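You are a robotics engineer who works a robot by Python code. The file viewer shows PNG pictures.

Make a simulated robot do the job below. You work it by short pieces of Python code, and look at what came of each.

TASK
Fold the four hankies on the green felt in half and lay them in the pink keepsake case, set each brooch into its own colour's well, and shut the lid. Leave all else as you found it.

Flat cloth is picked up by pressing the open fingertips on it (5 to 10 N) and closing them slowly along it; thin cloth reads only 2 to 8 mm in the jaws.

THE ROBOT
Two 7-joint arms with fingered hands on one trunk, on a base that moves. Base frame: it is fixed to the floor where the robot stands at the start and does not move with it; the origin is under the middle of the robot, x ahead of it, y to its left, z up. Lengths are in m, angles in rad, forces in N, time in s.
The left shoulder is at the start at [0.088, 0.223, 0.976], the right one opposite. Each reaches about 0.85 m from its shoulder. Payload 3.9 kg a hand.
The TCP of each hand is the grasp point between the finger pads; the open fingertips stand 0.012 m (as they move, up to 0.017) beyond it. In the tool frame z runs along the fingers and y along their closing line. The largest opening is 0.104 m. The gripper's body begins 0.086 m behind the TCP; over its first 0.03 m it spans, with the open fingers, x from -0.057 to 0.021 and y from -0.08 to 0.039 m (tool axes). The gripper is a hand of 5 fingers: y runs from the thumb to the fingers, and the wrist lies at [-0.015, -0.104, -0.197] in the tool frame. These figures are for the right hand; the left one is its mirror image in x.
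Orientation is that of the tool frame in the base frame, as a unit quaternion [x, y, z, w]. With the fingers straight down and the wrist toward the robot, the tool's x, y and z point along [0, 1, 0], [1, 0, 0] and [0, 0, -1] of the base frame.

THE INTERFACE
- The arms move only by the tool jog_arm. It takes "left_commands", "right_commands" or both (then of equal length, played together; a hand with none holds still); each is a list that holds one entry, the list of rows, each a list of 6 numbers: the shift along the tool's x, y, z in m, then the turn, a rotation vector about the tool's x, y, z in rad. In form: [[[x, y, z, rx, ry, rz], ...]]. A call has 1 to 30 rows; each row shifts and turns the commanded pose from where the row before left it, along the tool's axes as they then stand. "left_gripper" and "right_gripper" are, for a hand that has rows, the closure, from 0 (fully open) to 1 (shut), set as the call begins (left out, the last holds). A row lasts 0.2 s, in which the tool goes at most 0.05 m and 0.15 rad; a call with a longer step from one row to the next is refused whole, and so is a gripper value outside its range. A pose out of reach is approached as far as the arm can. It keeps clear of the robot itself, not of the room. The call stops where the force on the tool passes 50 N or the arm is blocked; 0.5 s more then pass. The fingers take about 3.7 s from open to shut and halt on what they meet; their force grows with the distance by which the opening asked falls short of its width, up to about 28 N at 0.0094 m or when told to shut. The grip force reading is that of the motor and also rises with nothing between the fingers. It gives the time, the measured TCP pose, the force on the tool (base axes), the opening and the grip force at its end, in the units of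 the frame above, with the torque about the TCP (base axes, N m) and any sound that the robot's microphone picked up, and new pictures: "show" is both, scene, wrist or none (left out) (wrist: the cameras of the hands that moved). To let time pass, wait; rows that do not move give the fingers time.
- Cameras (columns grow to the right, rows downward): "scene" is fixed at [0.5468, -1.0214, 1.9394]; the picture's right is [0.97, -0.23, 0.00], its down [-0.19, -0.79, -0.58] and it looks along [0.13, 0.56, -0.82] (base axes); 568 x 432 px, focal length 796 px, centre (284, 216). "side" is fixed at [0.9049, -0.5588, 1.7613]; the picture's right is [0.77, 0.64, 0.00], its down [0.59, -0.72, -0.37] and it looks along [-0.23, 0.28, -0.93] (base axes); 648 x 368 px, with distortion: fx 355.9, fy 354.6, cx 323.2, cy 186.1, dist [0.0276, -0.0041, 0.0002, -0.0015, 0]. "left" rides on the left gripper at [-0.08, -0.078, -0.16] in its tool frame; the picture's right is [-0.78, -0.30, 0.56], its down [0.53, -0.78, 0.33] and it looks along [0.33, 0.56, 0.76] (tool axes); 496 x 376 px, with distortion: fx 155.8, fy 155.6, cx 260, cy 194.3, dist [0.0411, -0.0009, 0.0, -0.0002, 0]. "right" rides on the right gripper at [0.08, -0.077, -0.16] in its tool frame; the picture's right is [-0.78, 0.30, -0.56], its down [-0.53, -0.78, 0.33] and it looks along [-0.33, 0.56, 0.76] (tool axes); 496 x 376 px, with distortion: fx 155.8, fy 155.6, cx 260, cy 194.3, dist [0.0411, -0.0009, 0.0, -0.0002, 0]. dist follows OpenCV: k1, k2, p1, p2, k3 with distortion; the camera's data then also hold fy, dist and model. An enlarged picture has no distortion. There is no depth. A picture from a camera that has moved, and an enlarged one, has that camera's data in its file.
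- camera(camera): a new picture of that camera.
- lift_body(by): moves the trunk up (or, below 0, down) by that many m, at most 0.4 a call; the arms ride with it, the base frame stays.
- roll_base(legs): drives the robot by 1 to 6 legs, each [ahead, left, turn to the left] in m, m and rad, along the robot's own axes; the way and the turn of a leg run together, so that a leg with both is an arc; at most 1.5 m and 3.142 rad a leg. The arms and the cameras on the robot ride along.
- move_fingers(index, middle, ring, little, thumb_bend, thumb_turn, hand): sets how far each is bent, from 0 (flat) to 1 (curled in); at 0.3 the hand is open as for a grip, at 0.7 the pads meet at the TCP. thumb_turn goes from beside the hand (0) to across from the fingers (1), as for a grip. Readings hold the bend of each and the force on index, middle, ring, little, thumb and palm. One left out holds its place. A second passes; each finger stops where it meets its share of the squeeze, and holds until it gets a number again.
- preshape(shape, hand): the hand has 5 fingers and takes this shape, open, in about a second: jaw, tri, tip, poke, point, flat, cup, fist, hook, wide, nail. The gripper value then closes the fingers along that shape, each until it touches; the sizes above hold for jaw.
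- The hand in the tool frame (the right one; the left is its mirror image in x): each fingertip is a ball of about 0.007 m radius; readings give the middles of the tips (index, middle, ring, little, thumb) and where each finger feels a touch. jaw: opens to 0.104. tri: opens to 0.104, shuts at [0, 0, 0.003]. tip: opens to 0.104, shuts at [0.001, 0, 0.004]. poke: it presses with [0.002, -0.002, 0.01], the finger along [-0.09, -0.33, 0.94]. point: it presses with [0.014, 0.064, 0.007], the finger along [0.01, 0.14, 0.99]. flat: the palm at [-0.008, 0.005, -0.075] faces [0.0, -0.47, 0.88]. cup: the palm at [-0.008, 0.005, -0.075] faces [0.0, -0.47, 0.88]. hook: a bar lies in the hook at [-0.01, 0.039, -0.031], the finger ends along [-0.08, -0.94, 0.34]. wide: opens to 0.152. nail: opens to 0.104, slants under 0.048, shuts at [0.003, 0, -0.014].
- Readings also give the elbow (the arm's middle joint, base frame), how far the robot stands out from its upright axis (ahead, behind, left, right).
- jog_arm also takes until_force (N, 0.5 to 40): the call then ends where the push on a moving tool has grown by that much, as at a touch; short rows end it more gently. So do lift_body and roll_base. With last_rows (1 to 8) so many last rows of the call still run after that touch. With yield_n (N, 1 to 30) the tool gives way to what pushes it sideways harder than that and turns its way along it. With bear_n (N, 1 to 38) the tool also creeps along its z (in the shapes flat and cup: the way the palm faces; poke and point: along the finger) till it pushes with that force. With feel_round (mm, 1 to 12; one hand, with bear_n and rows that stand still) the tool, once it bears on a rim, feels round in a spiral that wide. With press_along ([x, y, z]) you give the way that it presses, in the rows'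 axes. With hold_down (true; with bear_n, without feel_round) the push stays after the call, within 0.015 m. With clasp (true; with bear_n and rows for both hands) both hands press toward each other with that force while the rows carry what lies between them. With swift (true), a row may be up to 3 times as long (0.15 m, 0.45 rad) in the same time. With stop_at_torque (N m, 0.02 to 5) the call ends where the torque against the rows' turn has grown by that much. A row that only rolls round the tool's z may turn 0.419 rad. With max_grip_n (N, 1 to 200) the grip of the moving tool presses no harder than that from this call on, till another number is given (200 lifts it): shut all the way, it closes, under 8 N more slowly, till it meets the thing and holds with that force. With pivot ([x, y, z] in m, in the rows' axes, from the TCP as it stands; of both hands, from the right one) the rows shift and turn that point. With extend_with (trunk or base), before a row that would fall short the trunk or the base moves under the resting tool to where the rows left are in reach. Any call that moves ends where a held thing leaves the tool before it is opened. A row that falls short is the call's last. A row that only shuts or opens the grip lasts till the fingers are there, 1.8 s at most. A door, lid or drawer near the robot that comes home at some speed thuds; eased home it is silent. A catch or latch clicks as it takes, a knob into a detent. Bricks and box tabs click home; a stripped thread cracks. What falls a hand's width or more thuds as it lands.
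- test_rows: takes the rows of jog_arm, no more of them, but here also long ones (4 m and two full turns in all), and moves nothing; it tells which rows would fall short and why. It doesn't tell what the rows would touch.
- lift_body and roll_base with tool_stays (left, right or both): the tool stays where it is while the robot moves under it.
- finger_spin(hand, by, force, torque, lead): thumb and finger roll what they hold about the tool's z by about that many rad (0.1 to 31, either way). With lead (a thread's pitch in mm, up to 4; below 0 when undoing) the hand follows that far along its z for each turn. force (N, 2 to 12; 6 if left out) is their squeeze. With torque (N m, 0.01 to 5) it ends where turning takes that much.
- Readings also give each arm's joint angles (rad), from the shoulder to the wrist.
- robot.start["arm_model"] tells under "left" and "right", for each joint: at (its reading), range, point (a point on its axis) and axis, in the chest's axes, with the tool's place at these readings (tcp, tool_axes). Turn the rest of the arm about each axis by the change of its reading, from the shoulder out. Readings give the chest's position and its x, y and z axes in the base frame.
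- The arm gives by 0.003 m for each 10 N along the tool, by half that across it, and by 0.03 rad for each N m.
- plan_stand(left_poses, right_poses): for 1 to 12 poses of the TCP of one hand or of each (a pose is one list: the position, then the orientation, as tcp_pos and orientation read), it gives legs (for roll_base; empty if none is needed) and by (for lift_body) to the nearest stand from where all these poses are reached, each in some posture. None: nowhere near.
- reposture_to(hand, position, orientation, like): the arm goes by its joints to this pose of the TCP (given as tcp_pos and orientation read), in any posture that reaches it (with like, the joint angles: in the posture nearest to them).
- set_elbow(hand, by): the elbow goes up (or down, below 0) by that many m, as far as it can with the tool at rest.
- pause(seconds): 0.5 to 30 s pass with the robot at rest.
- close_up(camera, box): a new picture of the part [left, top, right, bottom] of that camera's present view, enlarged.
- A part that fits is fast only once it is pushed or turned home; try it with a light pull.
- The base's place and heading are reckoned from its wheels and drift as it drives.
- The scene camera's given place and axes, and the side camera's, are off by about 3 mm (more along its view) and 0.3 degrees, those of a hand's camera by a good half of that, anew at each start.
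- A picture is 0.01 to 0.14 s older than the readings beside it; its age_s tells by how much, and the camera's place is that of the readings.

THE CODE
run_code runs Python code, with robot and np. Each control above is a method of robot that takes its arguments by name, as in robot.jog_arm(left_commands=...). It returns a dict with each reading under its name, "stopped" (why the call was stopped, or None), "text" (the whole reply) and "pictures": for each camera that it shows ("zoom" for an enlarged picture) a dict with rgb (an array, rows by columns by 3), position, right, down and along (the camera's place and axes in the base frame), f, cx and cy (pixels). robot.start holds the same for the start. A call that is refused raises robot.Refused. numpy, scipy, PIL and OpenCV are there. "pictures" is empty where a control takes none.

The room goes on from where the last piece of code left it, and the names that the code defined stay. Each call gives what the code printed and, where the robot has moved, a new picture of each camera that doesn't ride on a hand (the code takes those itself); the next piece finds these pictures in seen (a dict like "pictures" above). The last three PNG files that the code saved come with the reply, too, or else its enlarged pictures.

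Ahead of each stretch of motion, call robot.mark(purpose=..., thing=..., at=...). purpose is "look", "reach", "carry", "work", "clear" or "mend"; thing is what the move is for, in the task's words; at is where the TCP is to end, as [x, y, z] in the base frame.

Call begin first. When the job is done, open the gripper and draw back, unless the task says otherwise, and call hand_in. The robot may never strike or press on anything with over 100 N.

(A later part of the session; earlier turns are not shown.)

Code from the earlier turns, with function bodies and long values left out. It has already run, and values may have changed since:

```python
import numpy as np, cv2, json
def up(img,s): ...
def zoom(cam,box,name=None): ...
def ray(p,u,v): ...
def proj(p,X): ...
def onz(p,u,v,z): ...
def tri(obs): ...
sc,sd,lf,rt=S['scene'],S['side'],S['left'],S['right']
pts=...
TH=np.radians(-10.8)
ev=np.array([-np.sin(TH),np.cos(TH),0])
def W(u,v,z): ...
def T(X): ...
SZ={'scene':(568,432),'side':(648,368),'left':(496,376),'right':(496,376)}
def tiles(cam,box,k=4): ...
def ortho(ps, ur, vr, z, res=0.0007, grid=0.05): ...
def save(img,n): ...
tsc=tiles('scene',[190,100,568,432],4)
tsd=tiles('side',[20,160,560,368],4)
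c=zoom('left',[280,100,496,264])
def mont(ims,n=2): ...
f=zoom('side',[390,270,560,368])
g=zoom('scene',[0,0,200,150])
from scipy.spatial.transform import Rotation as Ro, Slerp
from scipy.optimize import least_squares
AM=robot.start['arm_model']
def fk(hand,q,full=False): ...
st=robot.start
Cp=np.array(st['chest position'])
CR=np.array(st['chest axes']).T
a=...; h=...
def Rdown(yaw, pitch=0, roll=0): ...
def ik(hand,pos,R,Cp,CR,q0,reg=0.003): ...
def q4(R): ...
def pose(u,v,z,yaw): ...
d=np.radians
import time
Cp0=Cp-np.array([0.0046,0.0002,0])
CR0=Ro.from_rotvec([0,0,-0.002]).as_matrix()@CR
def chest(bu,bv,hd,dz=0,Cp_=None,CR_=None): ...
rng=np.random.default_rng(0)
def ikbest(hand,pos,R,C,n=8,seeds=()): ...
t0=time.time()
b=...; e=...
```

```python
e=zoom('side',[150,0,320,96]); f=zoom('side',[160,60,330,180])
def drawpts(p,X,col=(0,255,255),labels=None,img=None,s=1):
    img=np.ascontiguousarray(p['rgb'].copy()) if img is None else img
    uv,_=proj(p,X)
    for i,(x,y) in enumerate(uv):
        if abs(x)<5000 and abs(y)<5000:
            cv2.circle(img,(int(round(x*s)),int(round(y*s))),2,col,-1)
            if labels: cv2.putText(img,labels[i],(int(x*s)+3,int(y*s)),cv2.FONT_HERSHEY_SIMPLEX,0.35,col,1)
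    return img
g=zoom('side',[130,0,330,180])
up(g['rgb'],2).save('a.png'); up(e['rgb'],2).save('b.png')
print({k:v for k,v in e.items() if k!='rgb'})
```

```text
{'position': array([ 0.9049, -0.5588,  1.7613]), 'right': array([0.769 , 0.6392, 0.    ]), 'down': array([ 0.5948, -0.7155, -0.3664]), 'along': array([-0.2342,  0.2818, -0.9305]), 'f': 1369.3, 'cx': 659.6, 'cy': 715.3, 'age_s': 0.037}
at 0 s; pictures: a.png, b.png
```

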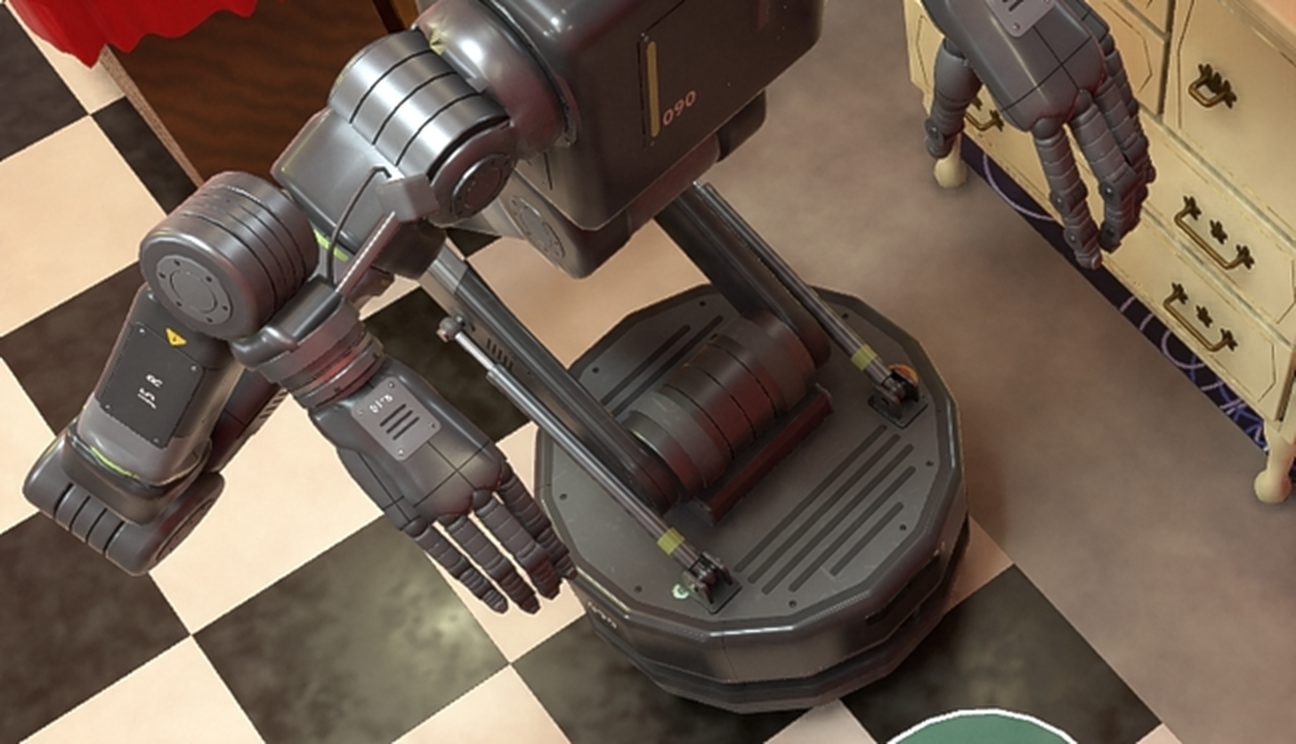

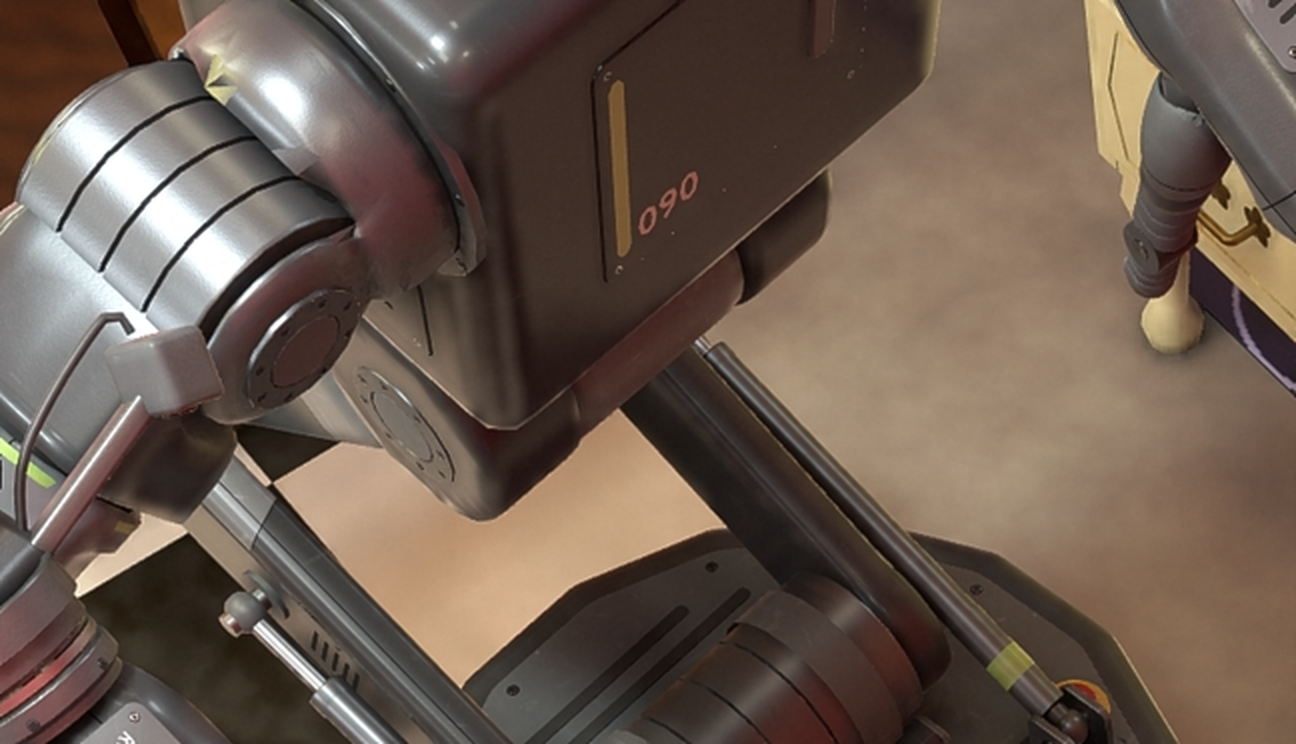

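```python
def sym(p,a,b):
    def f(x):
        uv,_=proj(p,np.array([[x[0],-x[1],x[2]],[x[0],x[1],x[2]]])); return (uv-np.array([a,b])).ravel()
    s=least_squares(f,[0.1,0.1,0.8]); return s.x,s.fun
print('chest bottom',sym(e,(510/2,428/2),(930/2,72/2)))
print('waist',sym(e,(490/2,520/2),(826/2,215/2)))
f=zoom('side',[390,270,560,368]); b=zoom('right',[270,0,496,170]); 
print('lid top left on v=-0.12:')
def onv(p,u_,v_,v):
    o,dd=ray(p,u_,v_); t=(v-o@ev)/(dd@ev); return T(o+t*dd)
print(onv(f,1190-648,190,-0.13),onv(f,1183-648,184,-0.13),onv(f,865-648,151,-0.13))
print('right cam lid top right', onv(b,909-496,7,-0.402), onv(b,680-496,207,-0.402))
```

```text
chest bottom (array([0.0935, 0.1349, 0.81  ]), array([-0.0031, -0.0036,  0.0033,  0.0038]))
waist (array([0.0124, 0.122 , 0.6802]), array([-2.0515, -2.3938,  2.157 ,  2.5168]))
lid top left on v=-0.12:
[ 1.1863 -0.13    1.1854] [ 1.1834 -0.13    1.1846] [ 1.1497 -0.13    0.8643]
right cam lid top right [ 1.2102 -0.402   1.198 ] [ 1.1166 -0.402   0.8919]
at 0 s; pictures: 051_zoom.png, 052_zoom.png
```

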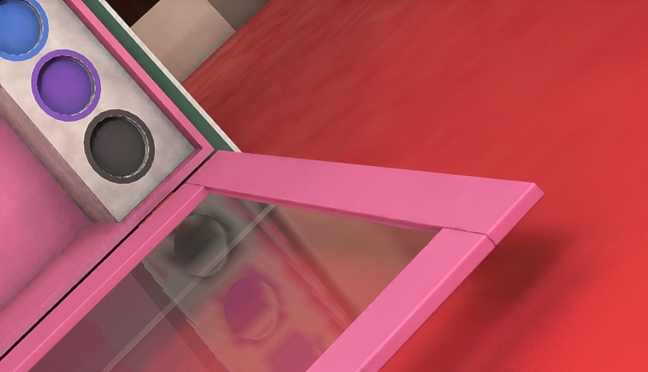

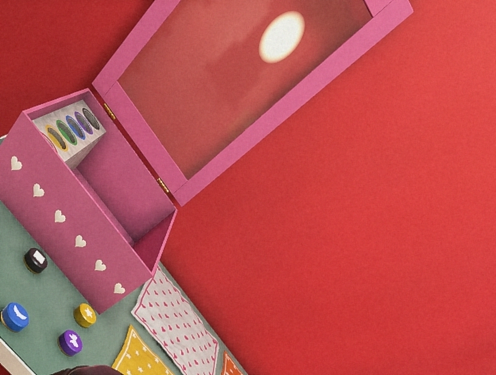

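```python
def ikm(hand,pos,R,C,q0,elz=1.03):
    lo,hi=np.array(AM[hand]['range']).T; mid=(lo+hi)/2; hw=(hi-lo)/2
    pc=C[1].T@(pos-C[0]); Rc=C[1].T@R
    def f(q):
        p,a,P=fk(hand,q,True); el=C[1]@P[3]+C[0]
        return np.r_[p-pc,0.2*Ro.from_matrix(a@Rc.T).as_rotvec(),0.002*((q-mid)/hw)**3,0.02*(el[2]-elz)]
    s=least_squares(f,np.clip(q0,lo+.03,hi-.03),bounds=(lo+0.02,hi-0.02),max_nfev=40)
    return s.x,np.linalg.norm(s.fun[:6]),np.min(np.minimum(s.x-lo,hi-s.x)),C[1]@fk(hand,s.x,True)[2][3]+C[0]
qs=np.array([1.6,0.4,-1.4,1.5,1.3,-1.2,-0.3])
def ev_stand(b,tasks,verbose=False):
    C=chest(b[0],b[1],d(b[2])); out=[]
    for hand,P,yaw,roll in tasks:
        q,e,m,el=ikm(hand,W(*P),Rdown(d(yaw),0,d(roll)),C,qs)
        out.append(m if e<0.002 else -e)
        if verbose: print(hand,P,q.round(2),round(e,4),round(m,2),T(el).round(2))
    return out
print(T(Rdown(d(-90),0,d(10))[:,2]),T(Rdown(d(90),0,d(10))[:,2]))
caseB=[('left',(1.07,-.26,.81),-90,8),('right',(.885,-.26,.81),90,0)]
yelB=[('left',(.855,-.585,.8),-90,0),('right',(.67,-.58,.8),90,0)]
whiB=[('left',(1.125,-.585,.8),-90,5),('right',(.95,-.58,.8),90,0)]
caseA=[('right',(1.07,-.26,.81),90,-8),('left',(.885,-.26,.81),-90,0)]
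yelA=[('right',(.855,-.585,.8),90,0),('left',(.67,-.58,.8),-90,0)]
whiA=[('right',(1.125,-.585,.8),90,-5),('left',(.95,-.58,.8),-90,0)]
t0=time.time()
for nm,tk,us in [('yelB',yelB+caseB,(0.32,0.36,0.40)),('yelA',yelA+caseA,(0.32,0.36,0.40)),('whiB',whiB+caseB,(0.45,0.49)),('whiA',whiA+caseA,(0.45,0.49))]:
    res=[]
    for bu in us:
        for bv in (-0.3,-0.4,-0.5):
            for hd in (-15,0,15):
                o=ev_stand((bu,bv,hd),tk); res.append((min(o),(bu,bv,hd),np.round(o,2)))
    res.sort(key=lambda x:-x[0]); print(nm)
    for r_ in res[:5]: print('  ',r_)
print(time.time()-t0)
for z in (0,0.2,0.4,0.6,0.8,1.0,1.2): print(z,proj(rt,W(0.8,-1.25,z))[0],proj(sd,W(0.41,-1.08,z))[0])
```

```text
[ 0.1736  0.     -0.9848] [-0.1736  0.     -0.9848]
yelB
   (np.float64(0.3701703351395911), (0.36, -0.3, -15), array([0.49, 0.37, 0.73, 0.38]))
   (np.float64(0.26907418624368085), (0.32, -0.3, -15), array([0.46, 0.51, 0.71, 0.27]))
   (np.float64(0.2397160009788677), (0.4, -0.3, -15), array([0.5 , 0.24, 0.78, 0.46]))
   (np.float64(0.11808149642699828), (0.4, -0.4, -15), array([0.74, 0.12, 0.72, 0.17]))
   (np.float64(0.08830020918949577), (0.4, -0.3, 0), array([0.12, 0.09, 0.72, 0.82]))
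yelA
   (np.float64(0.35341541180964375), (0.4, -0.5, 15), array([0.35, 0.37, 0.37, 0.62]))
   (np.float64(0.17110681464175223), (0.36, -0.4, 15), array([0.55, 0.17, 0.61, 0.65]))
   (np.float64(0.15372528911055075), (0.4, -0.4, 15), array([0.4 , 0.15, 0.73, 0.69]))
   (np.float64(0.1085074381990756), (0.4, -0.3, 0), array([0.66, 0.11, 0.51, 0.72]))
   (np.float64(0.08421831521606932), (0.4, -0.4, 0), array([0.59, 0.4 , 0.08, 0.69]))
whiB
   (np.float64(0.28820690359533085), (0.49, -0.5, 0), array([0.47, 0.59, 0.67, 0.29]))
   (np.float64(0.2772981578187679), (0.45, -0.5, 0), array([0.28, 0.76, 0.64, 0.28]))
   (np.float64(0.2721835298839058), (0.49, -0.4, -15), array([0.66, 0.67, 0.76, 0.27]))
   (np.float64(0.25913334181048775), (0.49, -0.3, -15), array([0.26, 0.6 , 0.75, 0.57]))
   (np.float64(0.23828574651085513), (0.45, -0.4, -15), array([0.55, 0.64, 0.77, 0.24]))
whiA
   (np.float64(0.38861767635643424), (0.49, -0.5, 15), array([0.8 , 0.39, 0.58, 0.63]))
   (np.float64(0.36755102563566106), (0.45, -0.4, 0), array([0.63, 0.42, 0.37, 0.49]))
   (np.float64(0.3367716532245155), (0.49, -0.4, 0), array([0.63, 0.45, 0.46, 0.34]))
   (np.float64(0.32524162943246965), (0.45, -0.5, 15), array([0.7 , 0.33, 0.52, 0.64]))
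   (np.float64(0.15234167640390694), (0.49, -0.3, -15), array([0.24, 0.52, 0.31, 0.15]))
14.527101993560791
0 [[299.1357 272.6389]] [[122.4639 326.4475]]
0.2 [[319.0848 274.2143]] [[ 96.2837 326.598 ]]
0.4 [[345.2433 276.4146]] [[ 62.1874 326.8268]]
0.6 [[381.2801 279.6711]] [[ 15.9308 327.183 ]]
0.8 [[434.6429 284.8875]] [[-50.3878 327.7453]]
1.0 [[523.0939 294.2283]] [[-153.0994  328.5884]]
1.2 [[699.6909 313.8157]] [[-329.6003  329.1904]]
at 0 s; pictures: none, as the robot has not moved
```

```python
purA=[('right',(.855,-.85,.8),90,0),('left',(.67,-.85,.8),-90,0)]
oraA=[('right',(1.125,-.85,.8),90,-5),('left',(.95,-.85,.8),-90,0)]
t0=time.time()
for nm,tk,us,vs,hs in [('yelA',yelA+caseA,(0.36,0.39,0.42),(-0.45,-0.5,-0.55),(10,20,30)),('whiA',whiA+caseA,(0.44,0.48),(-0.45,-0.5,-0.55),(10,20)),('purA',purA+caseA,(0.38,0.42,0.46),(-0.56,-0.62,-0.68),(10,20,30)),('oraA',oraA+caseA,(0.47,0.5),(-0.55,-0.6,-0.65),(0,10,20))]:
    res=[]
    for bu in us:
        for bv in vs:
            for hd in hs:
                o=ev_stand((bu,bv,hd),tk); res.append((round(float(min(o)),2),(bu,bv,hd),np.round(o,2)))
    res.sort(key=lambda x:-x[0]); print(nm)
    for r_ in res[:5]: print('  ',r_)
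print(time.time()-t0)
ev_stand((0.39,-0.5,15),yelA+caseA,True)
```

```text
yelA
   (0.35, (0.42, -0.45, 10), array([0.35, 0.37, 0.45, 0.68]))
   (0.33, (0.36, -0.55, 30), array([0.33, 0.37, 0.54, 0.48]))
   (0.33, (0.39, -0.5, 20), array([0.33, 0.39, 0.54, 0.6 ]))
   (0.32, (0.39, -0.45, 10), array([0.46, 0.39, 0.32, 0.66]))
   (0.24, (0.36, -0.45, 20), array([0.46, 0.24, 0.62, 0.61]))
whiA
   (0.41, (0.48, -0.5, 10), array([0.71, 0.5 , 0.41, 0.59]))
   (0.39, (0.48, -0.55, 20), array([0.79, 0.39, 0.55, 0.61]))
   (0.35, (0.48, -0.45, 10), array([0.68, 0.35, 0.58, 0.54]))
   (0.32, (0.44, -0.5, 10), array([0.67, 0.44, 0.32, 0.65]))
   (0.31, (0.44, -0.55, 20), array([0.73, 0.31, 0.48, 0.59]))
purA
   (-0.02, (0.42, -0.68, 30), array([ 0.21, -0.02, -0.01,  0.37]))
   (-0.02, (0.46, -0.68, 30), array([ 0.09, -0.02,  0.27,  0.45]))
   (-0.03, (0.38, -0.68, 30), array([ 0.35, -0.02, -0.03,  0.17]))
   (-0.03, (0.42, -0.56, 10), array([ 0.54, -0.03, -0.02,  0.6 ]))
   (-0.03, (0.42, -0.62, 20), array([ 0.36, -0.03, -0.01,  0.56]))
oraA
   (-0.01, (0.47, -0.6, 10), array([ 0.61, -0.01, -0.01,  0.6 ]))
   (-0.01, (0.5, -0.55, 0), array([ 0.59,  0.07, -0.01,  0.46]))
   (-0.01, (0.5, -0.6, 10), array([ 0.63, -0.01,  0.02,  0.62]))
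   (-0.02, (0.5, -0.65, 20), array([ 0.71, -0.02,  0.15,  0.56]))
   (-0.03, (0.47, -0.55, 0), array([ 0.55,  0.03, -0.03,  0.57]))
14.342772960662842
right (0.855, -0.585, 0.8) [ 2.07  1.24 -1.75  2.12  1.96 -0.98 -0.53] 0.0 0.39 [ 0.73 -0.96  1.  ]
left (0.67, -0.58, 0.8) [ 2.    0.07 -1.61  2.11  1.53 -0.84  0.27] 0.0 0.4 [ 0.73 -0.18  1.03]
right (1.07, -0.26, 0.81) [ 1.88 -0.1  -1.47  0.42  1.9  -1.11 -0.93] 0.0001 0.3 [ 0.83 -0.56  0.99]
left (0.885, -0.26, 0.81) [ 1.97  0.64 -1.67  1.44  2.25 -1.25 -1.13] 0.0 0.61 [ 0.63 -0.02  1.01]
at 0 s; pictures: none, as the robot has not moved
```

```python
def zoom_at(cam,p,X,k=6):
    w,h=SZ[cam]; uv=proj(p,X)[0][0]; tw,th=w/k,h/k
    l=int(np.clip(uv[0]-tw/2,0,w-tw-1)); t=int(np.clip(uv[1]-th/2,0,h-th-1))
    return zoom(cam,[l,t,int(l+tw),int(t+th)])
BR={k:T(tri(pts[k])[0]) for k in ('red','yellow','green','blue','purple','black')}
print(BR)
cams0={'scene':sc,'side':sd,'left':lf,'right':rt}
ZB={}
rows=[]
for cam,p in cams0.items():
    for k,X in BR.items():
        z=zoom_at(cam,p,W(*X)); ZB[cam,k]=z
        rows.append(ortho([z],(X[0]-.03,X[0]+.03),(X[1]-.03,X[1]+.03),0.798,0.0003,0)[:200,:200])
save(mont(rows,6),'a.png')
WL={k:np.array([0.869+0.0478*i,-0.1725,0.866]) for i,k in enumerate(BR)}
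rows=[];ZW={}
for cam in ('scene','side','left'):
    for k,X in WL.items():
        z=zoom_at(cam,cams0[cam],W(*X)); ZW[cam,k]=z
        rows.append(ortho([z],(X[0]-.03,X[0]+.03),(X[1]-.03,X[1]+.03),0.866,0.0003,0)[:200,:200])
save(mont(rows,6),'b.png')
```

```text
{'red': array([ 0.7305, -0.1484,  0.7975]), 'yellow': array([ 0.7822, -0.3767,  0.7979]), 'green': array([ 0.6609, -0.2284,  0.797 ]), 'blue': array([ 0.6545, -0.2968,  0.7973]), 'purple': array([ 0.7051, -0.3777,  0.7973]), 'black': array([ 0.7791, -0.2696,  0.797 ])}
at 0 s; pictures: a.png, b.png
```

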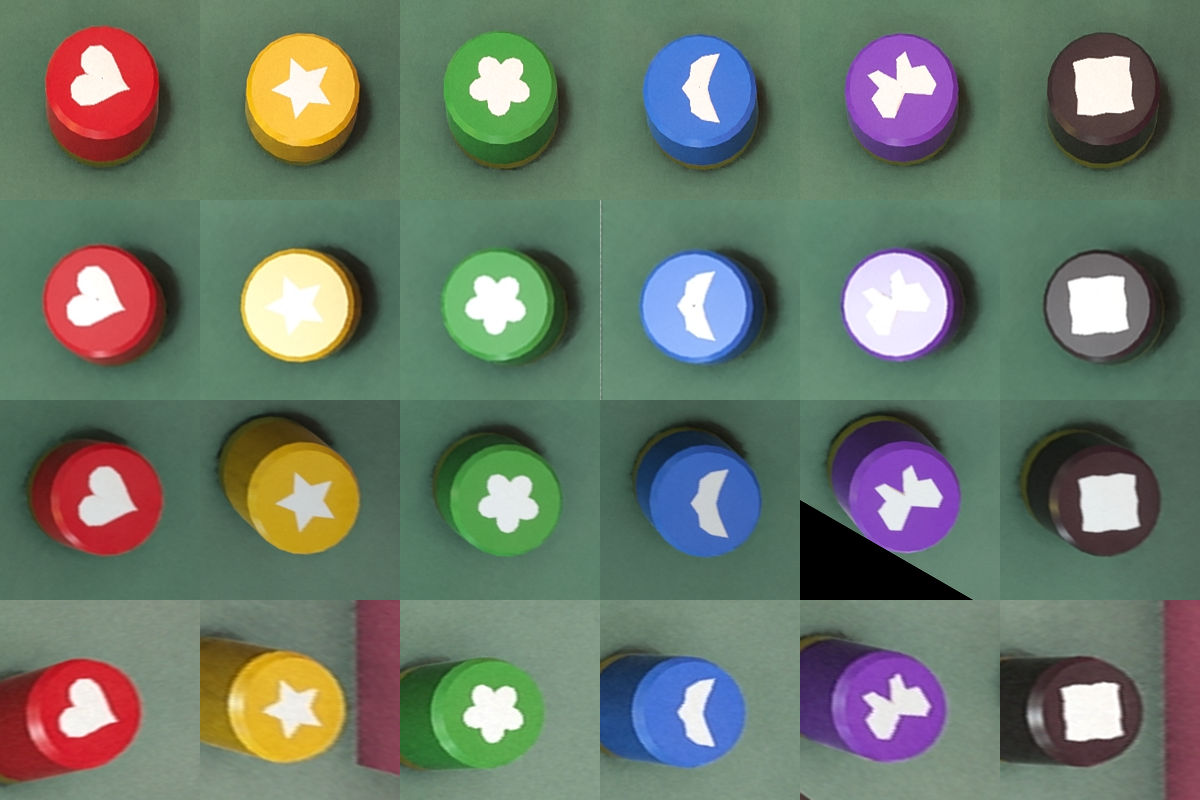

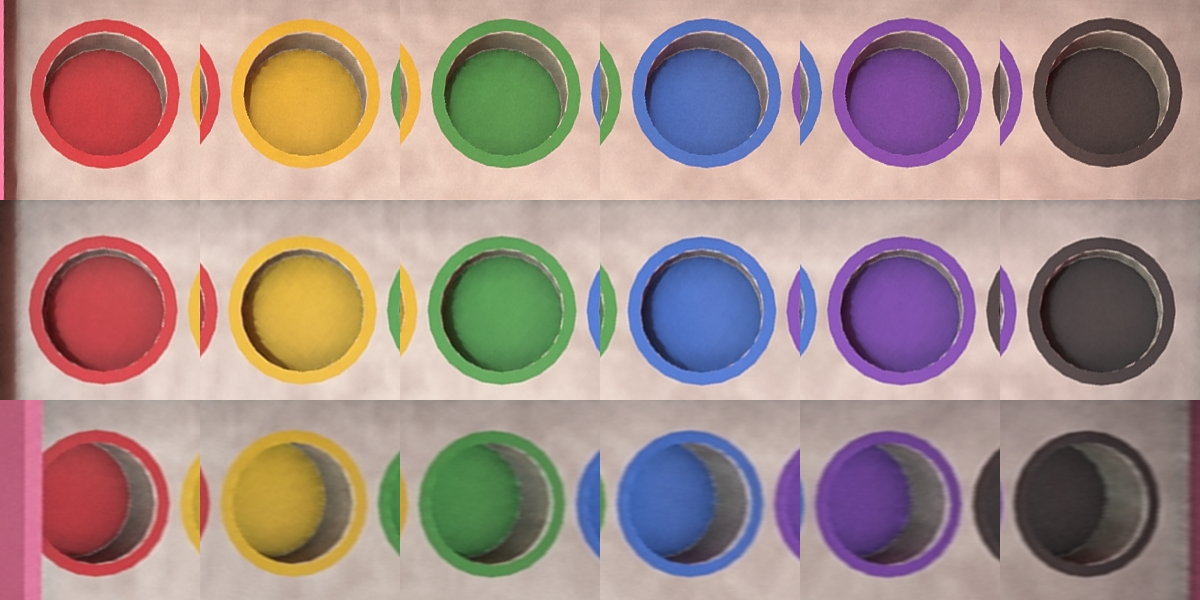

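```python
names=list(BR)
ob={'scene':[(102,83),(102.5,90),(101,89),(100.5,90),(102,90),(103.5,89)],'side':[(100,101),(97.5,105),(98,106),(96,106),(97,105),(99,106)],
'left':[(106,99),(103.5,98),(107,101),(106,100),(105,98),(106,101)],'right':[(85,112),(88,107),(88,112),(88,111),(89,106),(86,111)]}
ow={'scene':[(105,93.5),(105.5,93.5),(106,93),(106.5,93),(107,93),(107.5,92.5)],'side':[(103.5,110),(102.5,110),(102.5,110),(102,110),(101.5,110.5),(102,110.5)],'left':[(96,103),(94,103),(92,103),(90,103),(89,103),(87,103)]}
OBS=[]
for cam,l in ob.items():
    for i,(x,y) in enumerate(l):
        X=BR[names[i]]; P=W(X[0]-.03+x*.0003,X[1]+.03-y*.0003,0.798); dd=P-cams0[cam]['position']; OBS.append((cam,i,dd/np.linalg.norm(dd)))
for cam,l in ow.items():
    for i,(x,y) in enumerate(l):
        X=WL[names[i]]; P=W(X[0]-.03+x*.0003,X[1]+.03-y*.0003,0.866); dd=P-cams0[cam]['position']; OBS.append((cam,6+i,dd/np.linalg.norm(dd)))
cl=['scene','side','left','right']; sig={'scene':(.003,.005),'side':(.003,.005),'left':(.0018,.003),'right':(.0018,.003)}
def unpack(x):
    cams={c:(x[6*i:6*i+3],x[6*i+3:6*i+6]) for i,c in enumerate(cl)}
    L=x[24:48].reshape(12,2); return cams,[W(L[i,0],L[i,1],x[48] if i<6 else x[49]) for i in range(12)]
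def f(x):
    cams,L=unpack(x); r=[]
    for c,i,dd in OBS:
        o=cams0[c]['position']+cams[c][0]; d2=Ro.from_rotvec(cams[c][1]).apply(dd)
        r+=list(np.cross(L[i]-o,d2)/0.0003)
    for c in cl: r+=list(cams[c][0]/sig[c][0])+list(cams[c][1]/sig[c][1])
    return np.array(r)
x0=np.r_[np.zeros(24),np.array([BR[k][:2] for k in names]+[WL[k][:2] for k in names]).ravel(),0.798,0.866]
s=least_squares(f,x0); cams,L=unpack(s.x)
print(np.sqrt(np.mean(s.fun[:-24]**2))); print(cams)
MAPB={k:T(L[i]) for i,k in enumerate(names)}; MAPW={k:T(L[6+i]) for i,k in enumerate(names)}
print(MAPB); print(MAPW)
CORR={c:cams[c] for c in ('scene','side')}
def corr(p,cam):
    q=dict(p); t,rv=CORR[cam]; R=Ro.from_rotvec(rv)
    q['position']=p['position']+t
    for k in ('right','down','along'): q[k]=R.apply(p[k])
    return q
tsc_c=[corr(p,'scene') for p in tsc]; tsd_c=[corr(p,'side') for p in tsd]
save(np.vstack([ortho(t_,(0.80,1.2),(-0.43,-0.10),0.88,0.0005) for t_ in (tsc_c,tsd_c)]),'a.png')
save(ortho(tsd_c,(0.6,1.1),(-1.0,-0.38),0.787,0.0006),'b.png')
```

```text
0.20624233750334278
{'scene': (array([ 0.0003, -0.0011, -0.0015]), array([-0.0038, -0.    , -0.0018])), 'side': (array([ 0.0012, -0.0009, -0.0002]), array([-0.0003, -0.0034,  0.0006])), 'left': (array([-0.0013,  0.    ,  0.0005]), array([0.0006, 0.0002, 0.0006])), 'right': (array([0.0008, 0.0007, 0.0001]), array([ 0.0033,  0.0002, -0.0003]))}
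{'red': array([ 0.7339, -0.1485,  0.7938]), 'yellow': array([ 0.7853, -0.3787,  0.7938]), 'green': array([ 0.6637, -0.2301,  0.7938]), 'blue': array([ 0.657 , -0.2988,  0.7938]), 'purple': array([ 0.7079, -0.3797,  0.7938]), 'black': array([ 0.7827, -0.2715,  0.7938])}
{'red': array([ 0.8734, -0.1746,  0.8599]), 'yellow': array([ 0.9213, -0.1746,  0.8599]), 'green': array([ 0.9694, -0.1745,  0.8599]), 'blue': array([ 1.0174, -0.1745,  0.8599]), 'purple': array([ 1.0654, -0.1745,  0.8599]), 'black': array([ 1.1136, -0.1745,  0.8599])}
at 0 s; pictures: a.png, b.png
```

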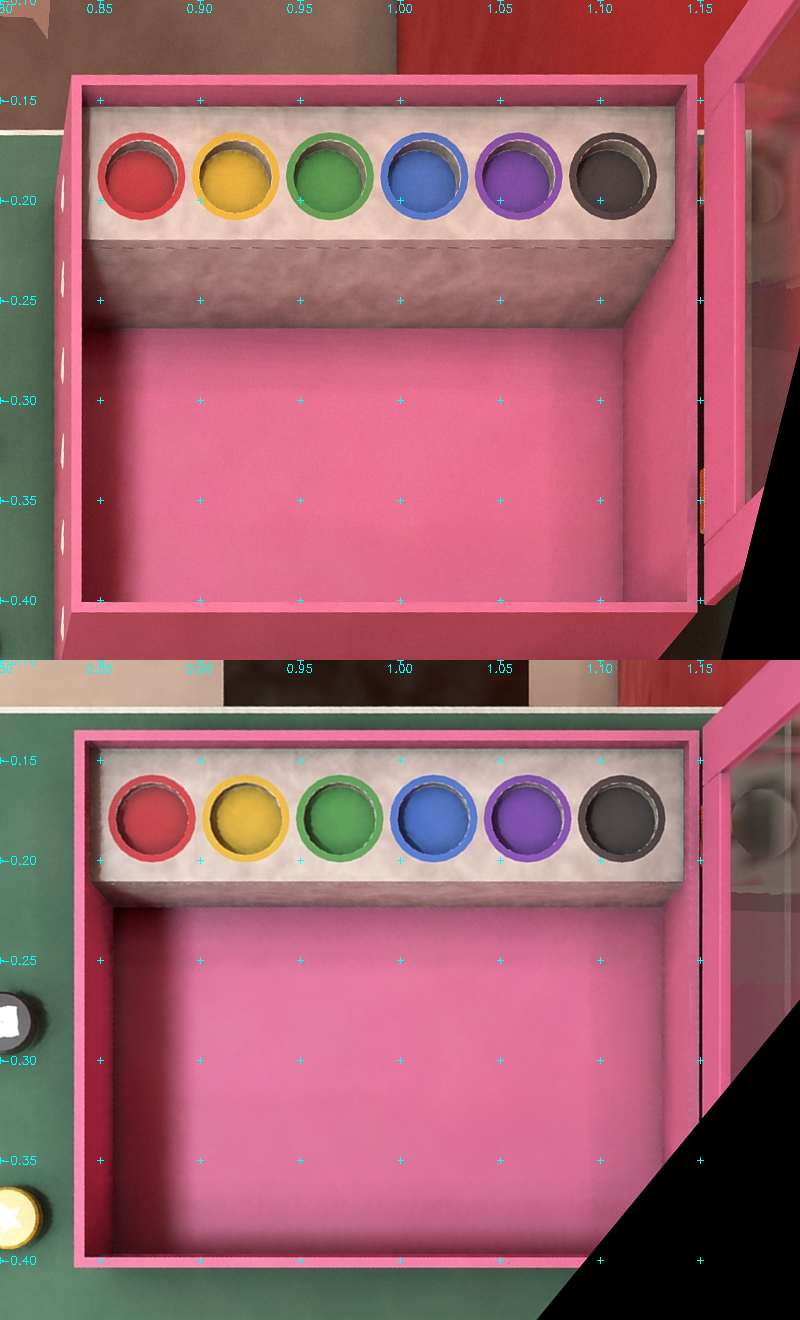

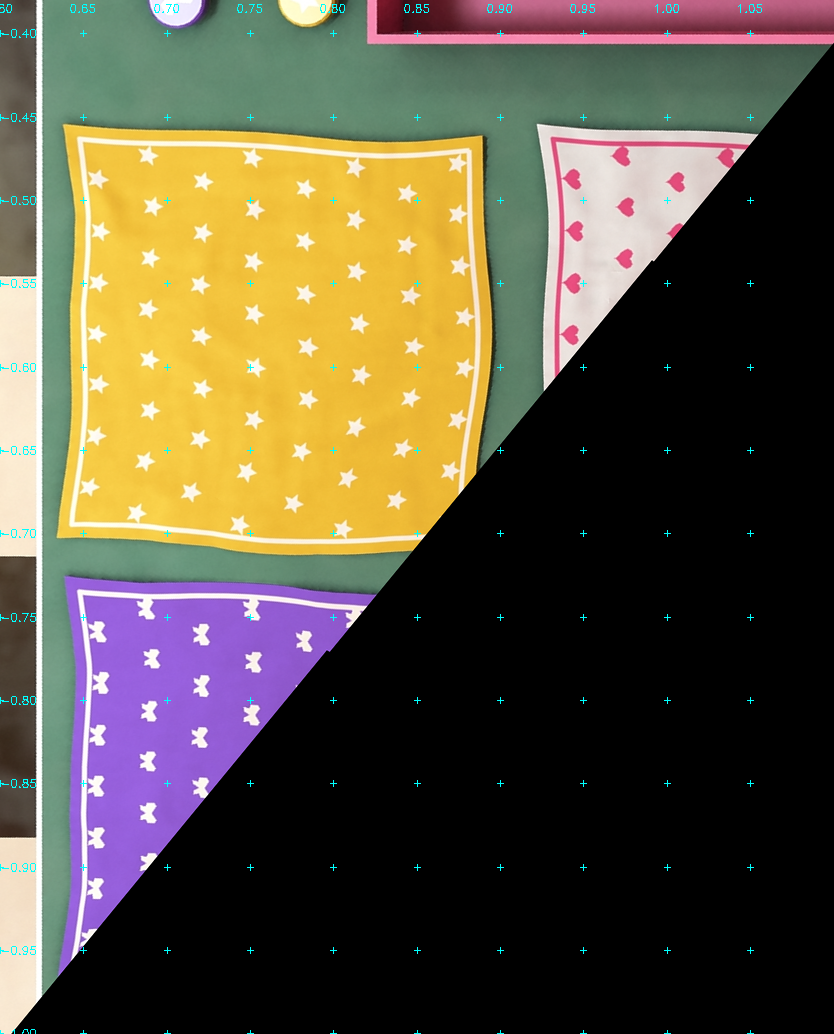

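```python
STATE=dict(robot.start)
OFF=np.zeros(3)   # reported = Rz(OFF[2])*(true - c) + c + OFF[:2], c = case centre
CEN=W(0.9,-0.4,0)
def toRep(X):
    X=np.asarray(X,float); return Ro.from_rotvec([0,0,OFF[2]]).apply(X-CEN)+CEN+np.array([OFF[0],OFF[1],0])
def toTrue(X):
    X=np.asarray(X,float); return Ro.from_rotvec([0,0,-OFF[2]]).apply(X-CEN-np.array([OFF[0],OFF[1],0]))+CEN
def RzO(): return Ro.from_rotvec([0,0,OFF[2]]).as_matrix()
def P_(u,v,z,yaw,pitch=0,roll=0): return (toRep(W(u,v,z)),RzO()@Rdown(d(yaw),d(pitch),d(roll)))
def cur(h): return np.array(STATE[h+'_tcp_pos'],float),Ro.from_quat(STATE[h+'_orientation']).as_matrix()
def upd(r,show=True):
    STATE.update({k:v for k,v in r.items() if k!='pictures'})
    if show: rep(r)
    return r
def rep(r=None):
    r=r or STATE
    print('t',STATE['clock'],'stopped:',r.get('stopped'))
    extra=[l for l in r['text'].split('\n') if not any(l.startswith(k) for k in ('left_','right_','clock','trunk tr','robot x','stands','chest'))]
    if extra: print('  ',' | '.join(extra)[:600])
    for h in ('left','right'):
        p,R=cur(h); Rt=RzO().T@R; y=T(Rt[:,1]); z=T(Rt[:,2])
        print('  ',h,T(toTrue(p)),'yaw %.1f'%np.degrees(np.arctan2(y[1],y[0])),'z',z.round(3),'F',np.round(T(np.array(STATE[h+'_ft_force'])),1),'gap',STATE[h+'_finger_gap'],'grip',STATE[h+'_grip_force'],'ff',STATE[h+'_finger forces'])
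        print('       q',np.round(STATE[h+'_joint angles'],2),'el',T(toTrue(STATE[h+'_elbow'])).round(2))
def torows(p0,R0,poses):
    rows=[]
    for p,R in poses:
        rows.append([float(x) for x in np.r_[R0.T@(p-p0),Ro.from_matrix(R0.T@R).as_rotvec()]]); p0,R0=p,R
    return rows
def dense(way,blend=0.0,N=400):
    P=np.array([w[0] for w in way]); Rs=Ro.from_matrix(np.array([w[1] for w in way]))
    return P,Rs
def plan(ways,step=0.04,rstep=0.12,blend=0.03,ease=True,nmin=1):
    # ways: dict hand -> list of poses (same count); returns dict hand -> list of poses per row
    hs=list(ways); full={h:[cur(h)]+list(ways[h]) for h in hs}; n=len(full[hs[0]])
    seg=[max(max(np.linalg.norm(full[h][i+1][0]-full[h][i][0])/step,Ro.from_matrix(full[h][i][1].T@full[h][i+1][1]).magnitude()/rstep) for h in hs)+1e-6 for i in range(n-1)]
    t=np.r_[0,np.cumsum(seg)]; tot=t[-1]
    N=max(nmin,int(np.ceil(tot+(1.0 if ease and tot>1.5 else 0)-1e-3)))
    w=np.ones(N)
    if ease and N>=3: w[0]=w[-1]=0.5
    s=np.cumsum(w)/w.sum()*tot; out={}
    for h in hs:
        P=np.array([x[0] for x in full[h]]); sl=Slerp(t,Ro.from_matrix(np.array([x[1] for x in full[h]]))); o=[]
        for si in s:
            si=min(si,tot); b=min(blend/step,si,tot-si); ss=np.linspace(si-b,si+b,9)
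            o.append((np.array([np.interp(ss,t,P[:,k]).mean() for k in range(3)]),sl(si).as_matrix()))
        out[h]=o
    return out
def cmds(pl): return {h+'_commands':[torows(*cur(h),pl[h])] for h in pl}
def test(ways,**k):
    r=robot.test_rows(**cmds(plan(ways,**k))); print('TEST:',r['text']); return r
def go(ways,step=0.04,rstep=0.12,blend=0.03,ease=True,nmin=1,quiet=False,**kw):
    pl=plan(ways,step,rstep,blend,ease,nmin)
    return upd(robot.jog_arm(**cmds(pl),**kw),not quiet)
def mark(purpose,thing,at): robot.mark(purpose=purpose,thing=thing,at=[float(x) for x in at])
def leg_to(bu,bv,hd):
    x,y,th=STATE['robot x, y, heading']; tgt=toRep(W(bu,bv,0)); dth=TH+d(hd)+OFF[2]-th
    dv=Ro.from_rotvec([0,0,-th-dth/2]).apply([tgt[0]-x,tgt[1]-y,0])[:2]
    if abs(dth)>1e-4: dv=dv*(dth/2)/np.sin(dth/2)
    return [float(dv[0]),float(dv[1]),float(dth)]
def rel_now(stand,pose):
    # the pose as it would stand toward the robot at 'stand', carried to the robot's present place
    x,y,th=STATE['robot x, y, heading']; Rz=Ro.from_rotvec([0,0,th-(TH+d(stand[2])+OFF[2])]).as_matrix()
    return Rz@(pose[0]-toRep(W(stand[0],stand[1],0)))+np.array([x,y,0]),Rz@pose[1]
S1=(0.36,-0.54,28)
ev_stand(S1,[('left',(.67,-.579,.87),-90,0),('right',(.855,-.585,.87),90,0)]+yelA+[('left',(.887,-.43,.96),-90,0),('right',(1.072,-.43,.96),90,-8)]+caseA,True)
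print(leg_to(*S1))
Lh=rel_now(S1,P_(.67,-.579,.87,-90)); Rh=rel_now(S1,P_(.855,-.585,.87,90)); print(Lh[0],Rh[0])
test({'left':[Lh]}); test({'left':[Lh],'right':[Rh]})
```

```text
left (0.67, -0.579, 0.87) [ 2.   -0.03 -1.39  1.88  1.85 -1.05 -0.14] 0.0 0.37 [ 0.63 -0.18  1.03]
right (0.855, -0.585, 0.87) [ 2.06  1.44 -1.47  2.12  2.   -1.21 -0.39] 0.0 0.4 [ 0.74 -0.95  0.99]
right (0.855, -0.585, 0.8) [ 1.93  1.47 -1.58  2.16  1.89 -1.03 -0.46] 0.0 0.35 [ 0.74 -0.96  0.98]
left (0.67, -0.58, 0.8) [ 1.99 -0.03 -1.61  1.92  1.79 -0.84 -0.16] 0.0 0.37 [ 0.63 -0.18  1.02]
left (0.887, -0.43, 0.96) [ 2.04 -0.17 -1.15  0.75  1.99 -1.64 -0.99] 0.0 0.23 [ 0.64 -0.22  1.04]
right (1.072, -0.43, 0.96) [ 2.02  0.62 -1.22  0.97  1.76 -1.44 -0.73] 0.0 0.56 [ 0.86 -0.72  1.03]
right (1.07, -0.26, 0.81) [ 1.9   0.17 -1.56  0.53  1.94 -1.07 -0.86] 0.0 0.5 [ 0.84 -0.58  0.99]
left (0.885, -0.26, 0.81) [ 1.92  0.18 -1.61  0.85  2.28 -1.48 -1.41] 0.0 0.53 [ 0.6  -0.12  1.  ]
[0.15556217893935198, -0.630918420405452, 0.29819663134302465]
[ 0.2604 -0.1793  0.87  ] [ 0.4211 -0.2711  0.87  ]
TEST: every row is in reach
left fingertips at the last pose, as now bent (base frame): [[0.227, -0.227, 0.868], [0.241, -0.236, 0.867], [0.256, -0.245, 0.871], [0.271, -0.249, 0.89], [0.287, -0.126, 0.869]]
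TEST: every row is in reach
left fingertips at the last pose, as now bent (base frame): [[0.227, -0.227, 0.868], [0.241, -0.236, 0.867], [0.256, -0.245, 0.871], [0.271, -0.249, 0.89], [0.287, -0.126, 0.869]]
right fingertips at the last pose, as now bent (base frame): [[0.442, -0.216, 0.867], [0.458, -0.223, 0.866], [0.473, -0.231, 0.871], [0.485, -0.24, 0.89], [0.393, -0.322, 0.869]]
at 0 s; pictures: scene, side
```

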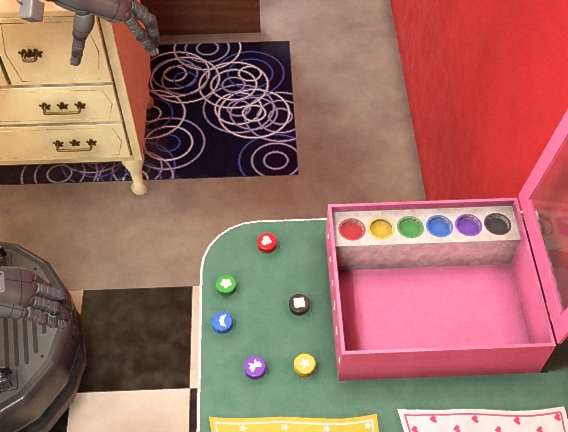

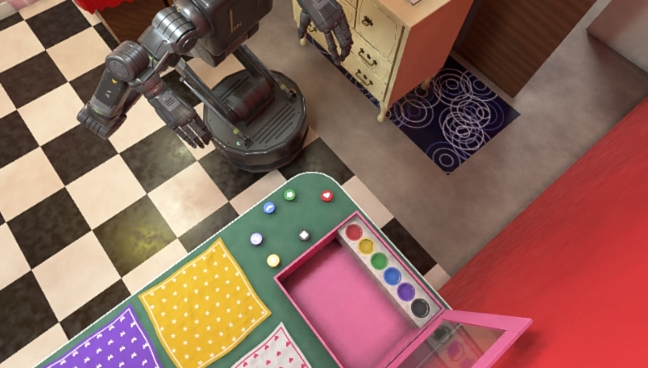

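```python
def testlong(ways):
    r=robot.test_rows(**{h+'_commands':[torows(*cur(h),ways[h])] for h in ways}); print('TEST:',r['text'].split('\nleft fingertips')[0].split('\nright fingertips')[0]); return r
for S_ in [(0.36,-0.54,28),(0.37,-0.55,24),(0.38,-0.52,20),(0.38,-0.57,26)]:
    print(S_,np.round(ev_stand(S_,yelA+caseA),2),ikm('right',W(.855,-.585,.8),Rdown(d(90)),chest(S_[0],S_[1],d(S_[2])),qs)[0].round(2))
    wl=[P_(.67,-.579,.87,-90),P_(.67,-.579,.79,-90),P_(.67,-.579,.93,-90),P_(.887,-.47,.96,-90),P_(.887,-.36,.93,-90),P_(.887,-.26,.81,-90)]
    wr=[P_(.855,-.585,.87,90),P_(.855,-.585,.79,90),P_(.855,-.585,.93,90),P_(1.072,-.47,.96,90,0,-8),P_(1.072,-.36,.93,90,0,-8),P_(1.072,-.26,.81,90,0,-8)]
    testlong({'left':[rel_now(S_,x) for x in wl],'right':[rel_now(S_,x) for x in wr]})
```

```text
(0.36, -0.54, 28) [0.35 0.37 0.5  0.53] [ 1.93  1.47 -1.58  2.16  1.89 -1.03 -0.46]
TEST: right hand would fall short: row 5, 6 (row 5: joint 2 at its end (1 is at the shoulder); short by 0.042 m and 0.0 rad; another posture of the arm reaches the last pose; with extend_with the robot looks for a place from which the rows are in reach)
(0.37, -0.55, 24) [0.36 0.48 0.16 0.57] [ 2.06  1.33 -1.74  2.15  1.88 -0.98 -0.41]
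TEST: right hand would fall short: row 5, 6 (row 5: joint 2 at its end (1 is at the shoulder); short by 0.099 m and 0.0 rad; the last pose is in reach with the trunk moved by -0.05 m; with extend_with the robot looks for a place from which the rows are in reach)
(0.38, -0.52, 20) [0.37 0.46 0.39 0.59] [ 2.06  1.31 -1.74  2.15  1.92 -0.99 -0.48]
TEST: right hand would fall short: row 5, 6 (row 5: joint 2 at its end (1 is at the shoulder); short by 0.109 m and 0.0 rad; another posture of the arm reaches the last pose; with extend_with the robot looks for a place from which the rows are in reach)
(0.38, -0.57, 26) [0.31 0.45 0.33 0.55] [ 2.06  1.34 -1.73  2.2   1.83 -0.96 -0.32]
TEST: right hand would fall short: row 5, 6 (row 5: joint 2 at its end (1 is at the shoulder); short by 0.083 m and 0.0 rad; another posture of the arm reaches the last pose; with extend_with the robot looks for a place from which the rows are in reach)
at 0 s; pictures: scene, side
```

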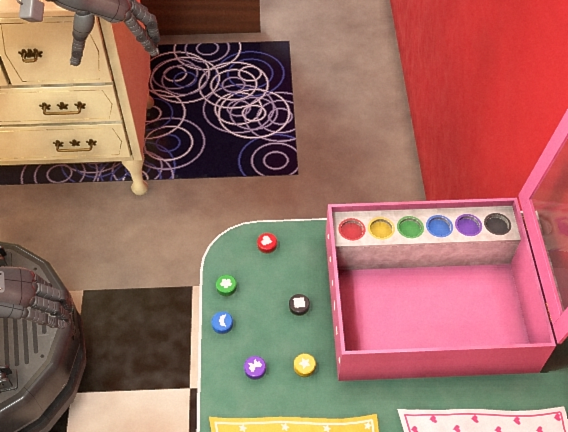

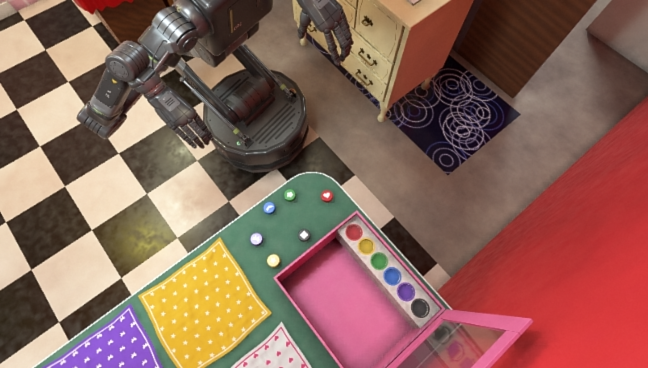

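```python
S1=(0.375,-0.52,22)
Lh=rel_now(S1,P_(.67,-.579,.87,-90)); Rh=rel_now(S1,P_(.855,-.585,.87,90))
qR=ikm('right',W(.855,-.585,.87),Rdown(d(90)),chest(S1[0],S1[1],d(S1[2])),qs,elz=1.06)[0]; print(qR)
mark('reach','yellow hanky',W(.855,-.585,.87))
upd(robot.reposture_to(hand='right',position=[float(x) for x in Rh[0]],orientation=[float(x) for x in q4(Rh[1])],like=[float(x) for x in qR]))
wl=[P_(.67,-.579,.87,-90),P_(.67,-.579,.79,-90),P_(.67,-.579,.93,-90),P_(.887,-.47,.96,-90),P_(.887,-.36,.93,-90),P_(.887,-.26,.81,-90)]
wr=[P_(.855,-.585,.87,90),P_(.855,-.585,.79,90),P_(.855,-.585,.93,90),P_(1.072,-.47,.96,90,0,-8),P_(1.072,-.36,.93,90,0,-8),P_(1.072,-.26,.81,90,0,-8)]
testlong({'left':[rel_now(S1,x) for x in wl],'right':[rel_now(S1,x) for x in wr]})
print(STATE['chest position'],STATE['chest axes'],STATE['stands out'])
```

```text
[ 2.2464  1.3377 -1.6995  2.1073  2.0468 -1.1538 -0.4398]
t 6.0 stopped: None
   left [0.5123 0.0106 1.088 ] yaw 10.8 z [-0.002  0.001 -1.   ] F [-0.2  0.4  0.1] gap 0.1037 grip 0.1 ff [0.0, 0.0, 0.1, 0.0, 0.0, 0.1]
       q [ 2.55  0.03 -1.45  1.29  1.59 -1.71  1.27] el [0.29 0.27 1.19]
   right [ 0.4626 -0.1544  0.8695] yaw 78.8 z [-0.004 -0.002 -1.   ] F [0.2 0.  0.1] gap 0.1037 grip 0.1 ff [0.0, 0.0, 0.1, 0.1, 0.1, 0.0]
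       q [ 2.16  1.34 -1.6   2.12  2.03 -1.18 -0.41] el [ 0.28 -0.49  1.  ]
TEST: every row is in reach
[0.0516, -0.002, 0.9858] [[0.9611, 0.0006, -0.2761], [0.0, 1.0, 0.002], [0.2762, -0.0019, 0.9611]] [0.58, 0.44, 0.28, 0.61]
at 6 s; pictures: scene, side
```

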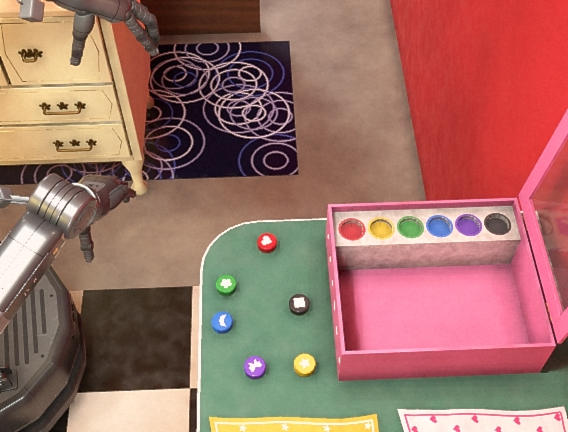

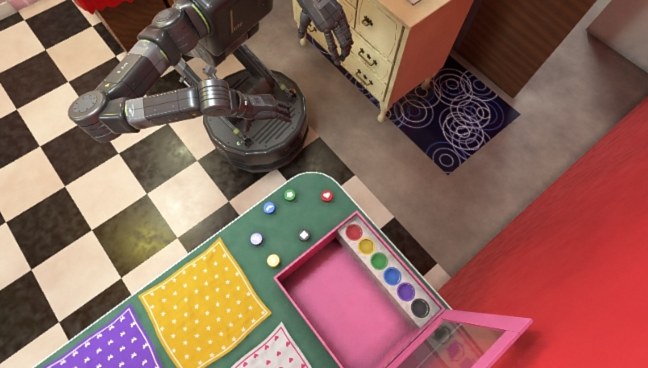

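```python
mark('reach','yellow hanky',W(.67,-.579,.87))
mid=(np.array([0.33,-0.09,0.97]),Rdown(d(-60)))
w={'left':[mid,Lh],'right':[cur('right'),cur('right')]}
test(w)
r=go(w,blend=0.08,left_gripper=0.5,right_gripper=0.5,show='wrist')
print(STATE['left_fingertips'],STATE['right_fingertips'],STATE['stands out'])
up(np.hstack([r['pictures']['left']['rgb'],r['pictures']['right']['rgb']]),2).save('a.png')
```

```text
TEST: every row is in reach
left fingertips at the last pose, as now bent (base frame): [[0.228, -0.216, 0.868], [0.244, -0.223, 0.867], [0.259, -0.23, 0.871], [0.274, -0.233, 0.89], [0.278, -0.109, 0.869]]
right fingertips at the last pose, as now bent (base frame): [[0.442, -0.183, 0.867], [0.458, -0.188, 0.866], [0.474, -0.195, 0.87], [0.487, -0.202, 0.889], [0.404, -0.294, 0.868]]
t 10.8 stopped: None
   left joints allow a turn about the tool's z of: [1.396, -1.047] | right joints allow a turn about the tool's z of: [3.316, -2.793]
   left [ 0.2821 -0.1135  0.8713] yaw -100.8 z [-0.002  0.002 -1.   ] F [-0.2  0.2 -0.1] gap 0.0515 grip 0.1 ff [0.0, 0.0, 0.0, 0.0, 0.0, 0.0]
       q [ 1.91  0.   -1.31  1.99  1.7  -1.14  0.07] el [0.37 0.28 1.  ]
   right [ 0.4628 -0.1549  0.8699] yaw 78.8 z [-0.004 -0.002 -1.   ] F [ 0.1 -0.1 -0.1] gap 0.0514 grip 0.2 ff [0.0, 0.0, 0.0, 0.0, 0.0, 0.1]
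       q [ 2.16  1.34 -1.6   2.11  2.03 -1.18 -0.41] el [ 0.28 -0.49  1.01]
[[-0.006, 0.0324, 0.0036], [0.0103, 0.0329, 0.0045], [0.0263, 0.0343, 0.0001], [0.0429, 0.0348, -0.0125], [0.0004, -0.0337, 0.0035]] [[0.0059, 0.0329, 0.0034], [-0.0112, 0.0334, 0.0046], [-0.0271, 0.033, -0.0003], [-0.0431, 0.0362, -0.0117], [-0.0003, -0.0342, 0.0033]] [0.49, 0.44, 0.28, 0.61]
at 11 s; pictures: scene, side, a.png
```

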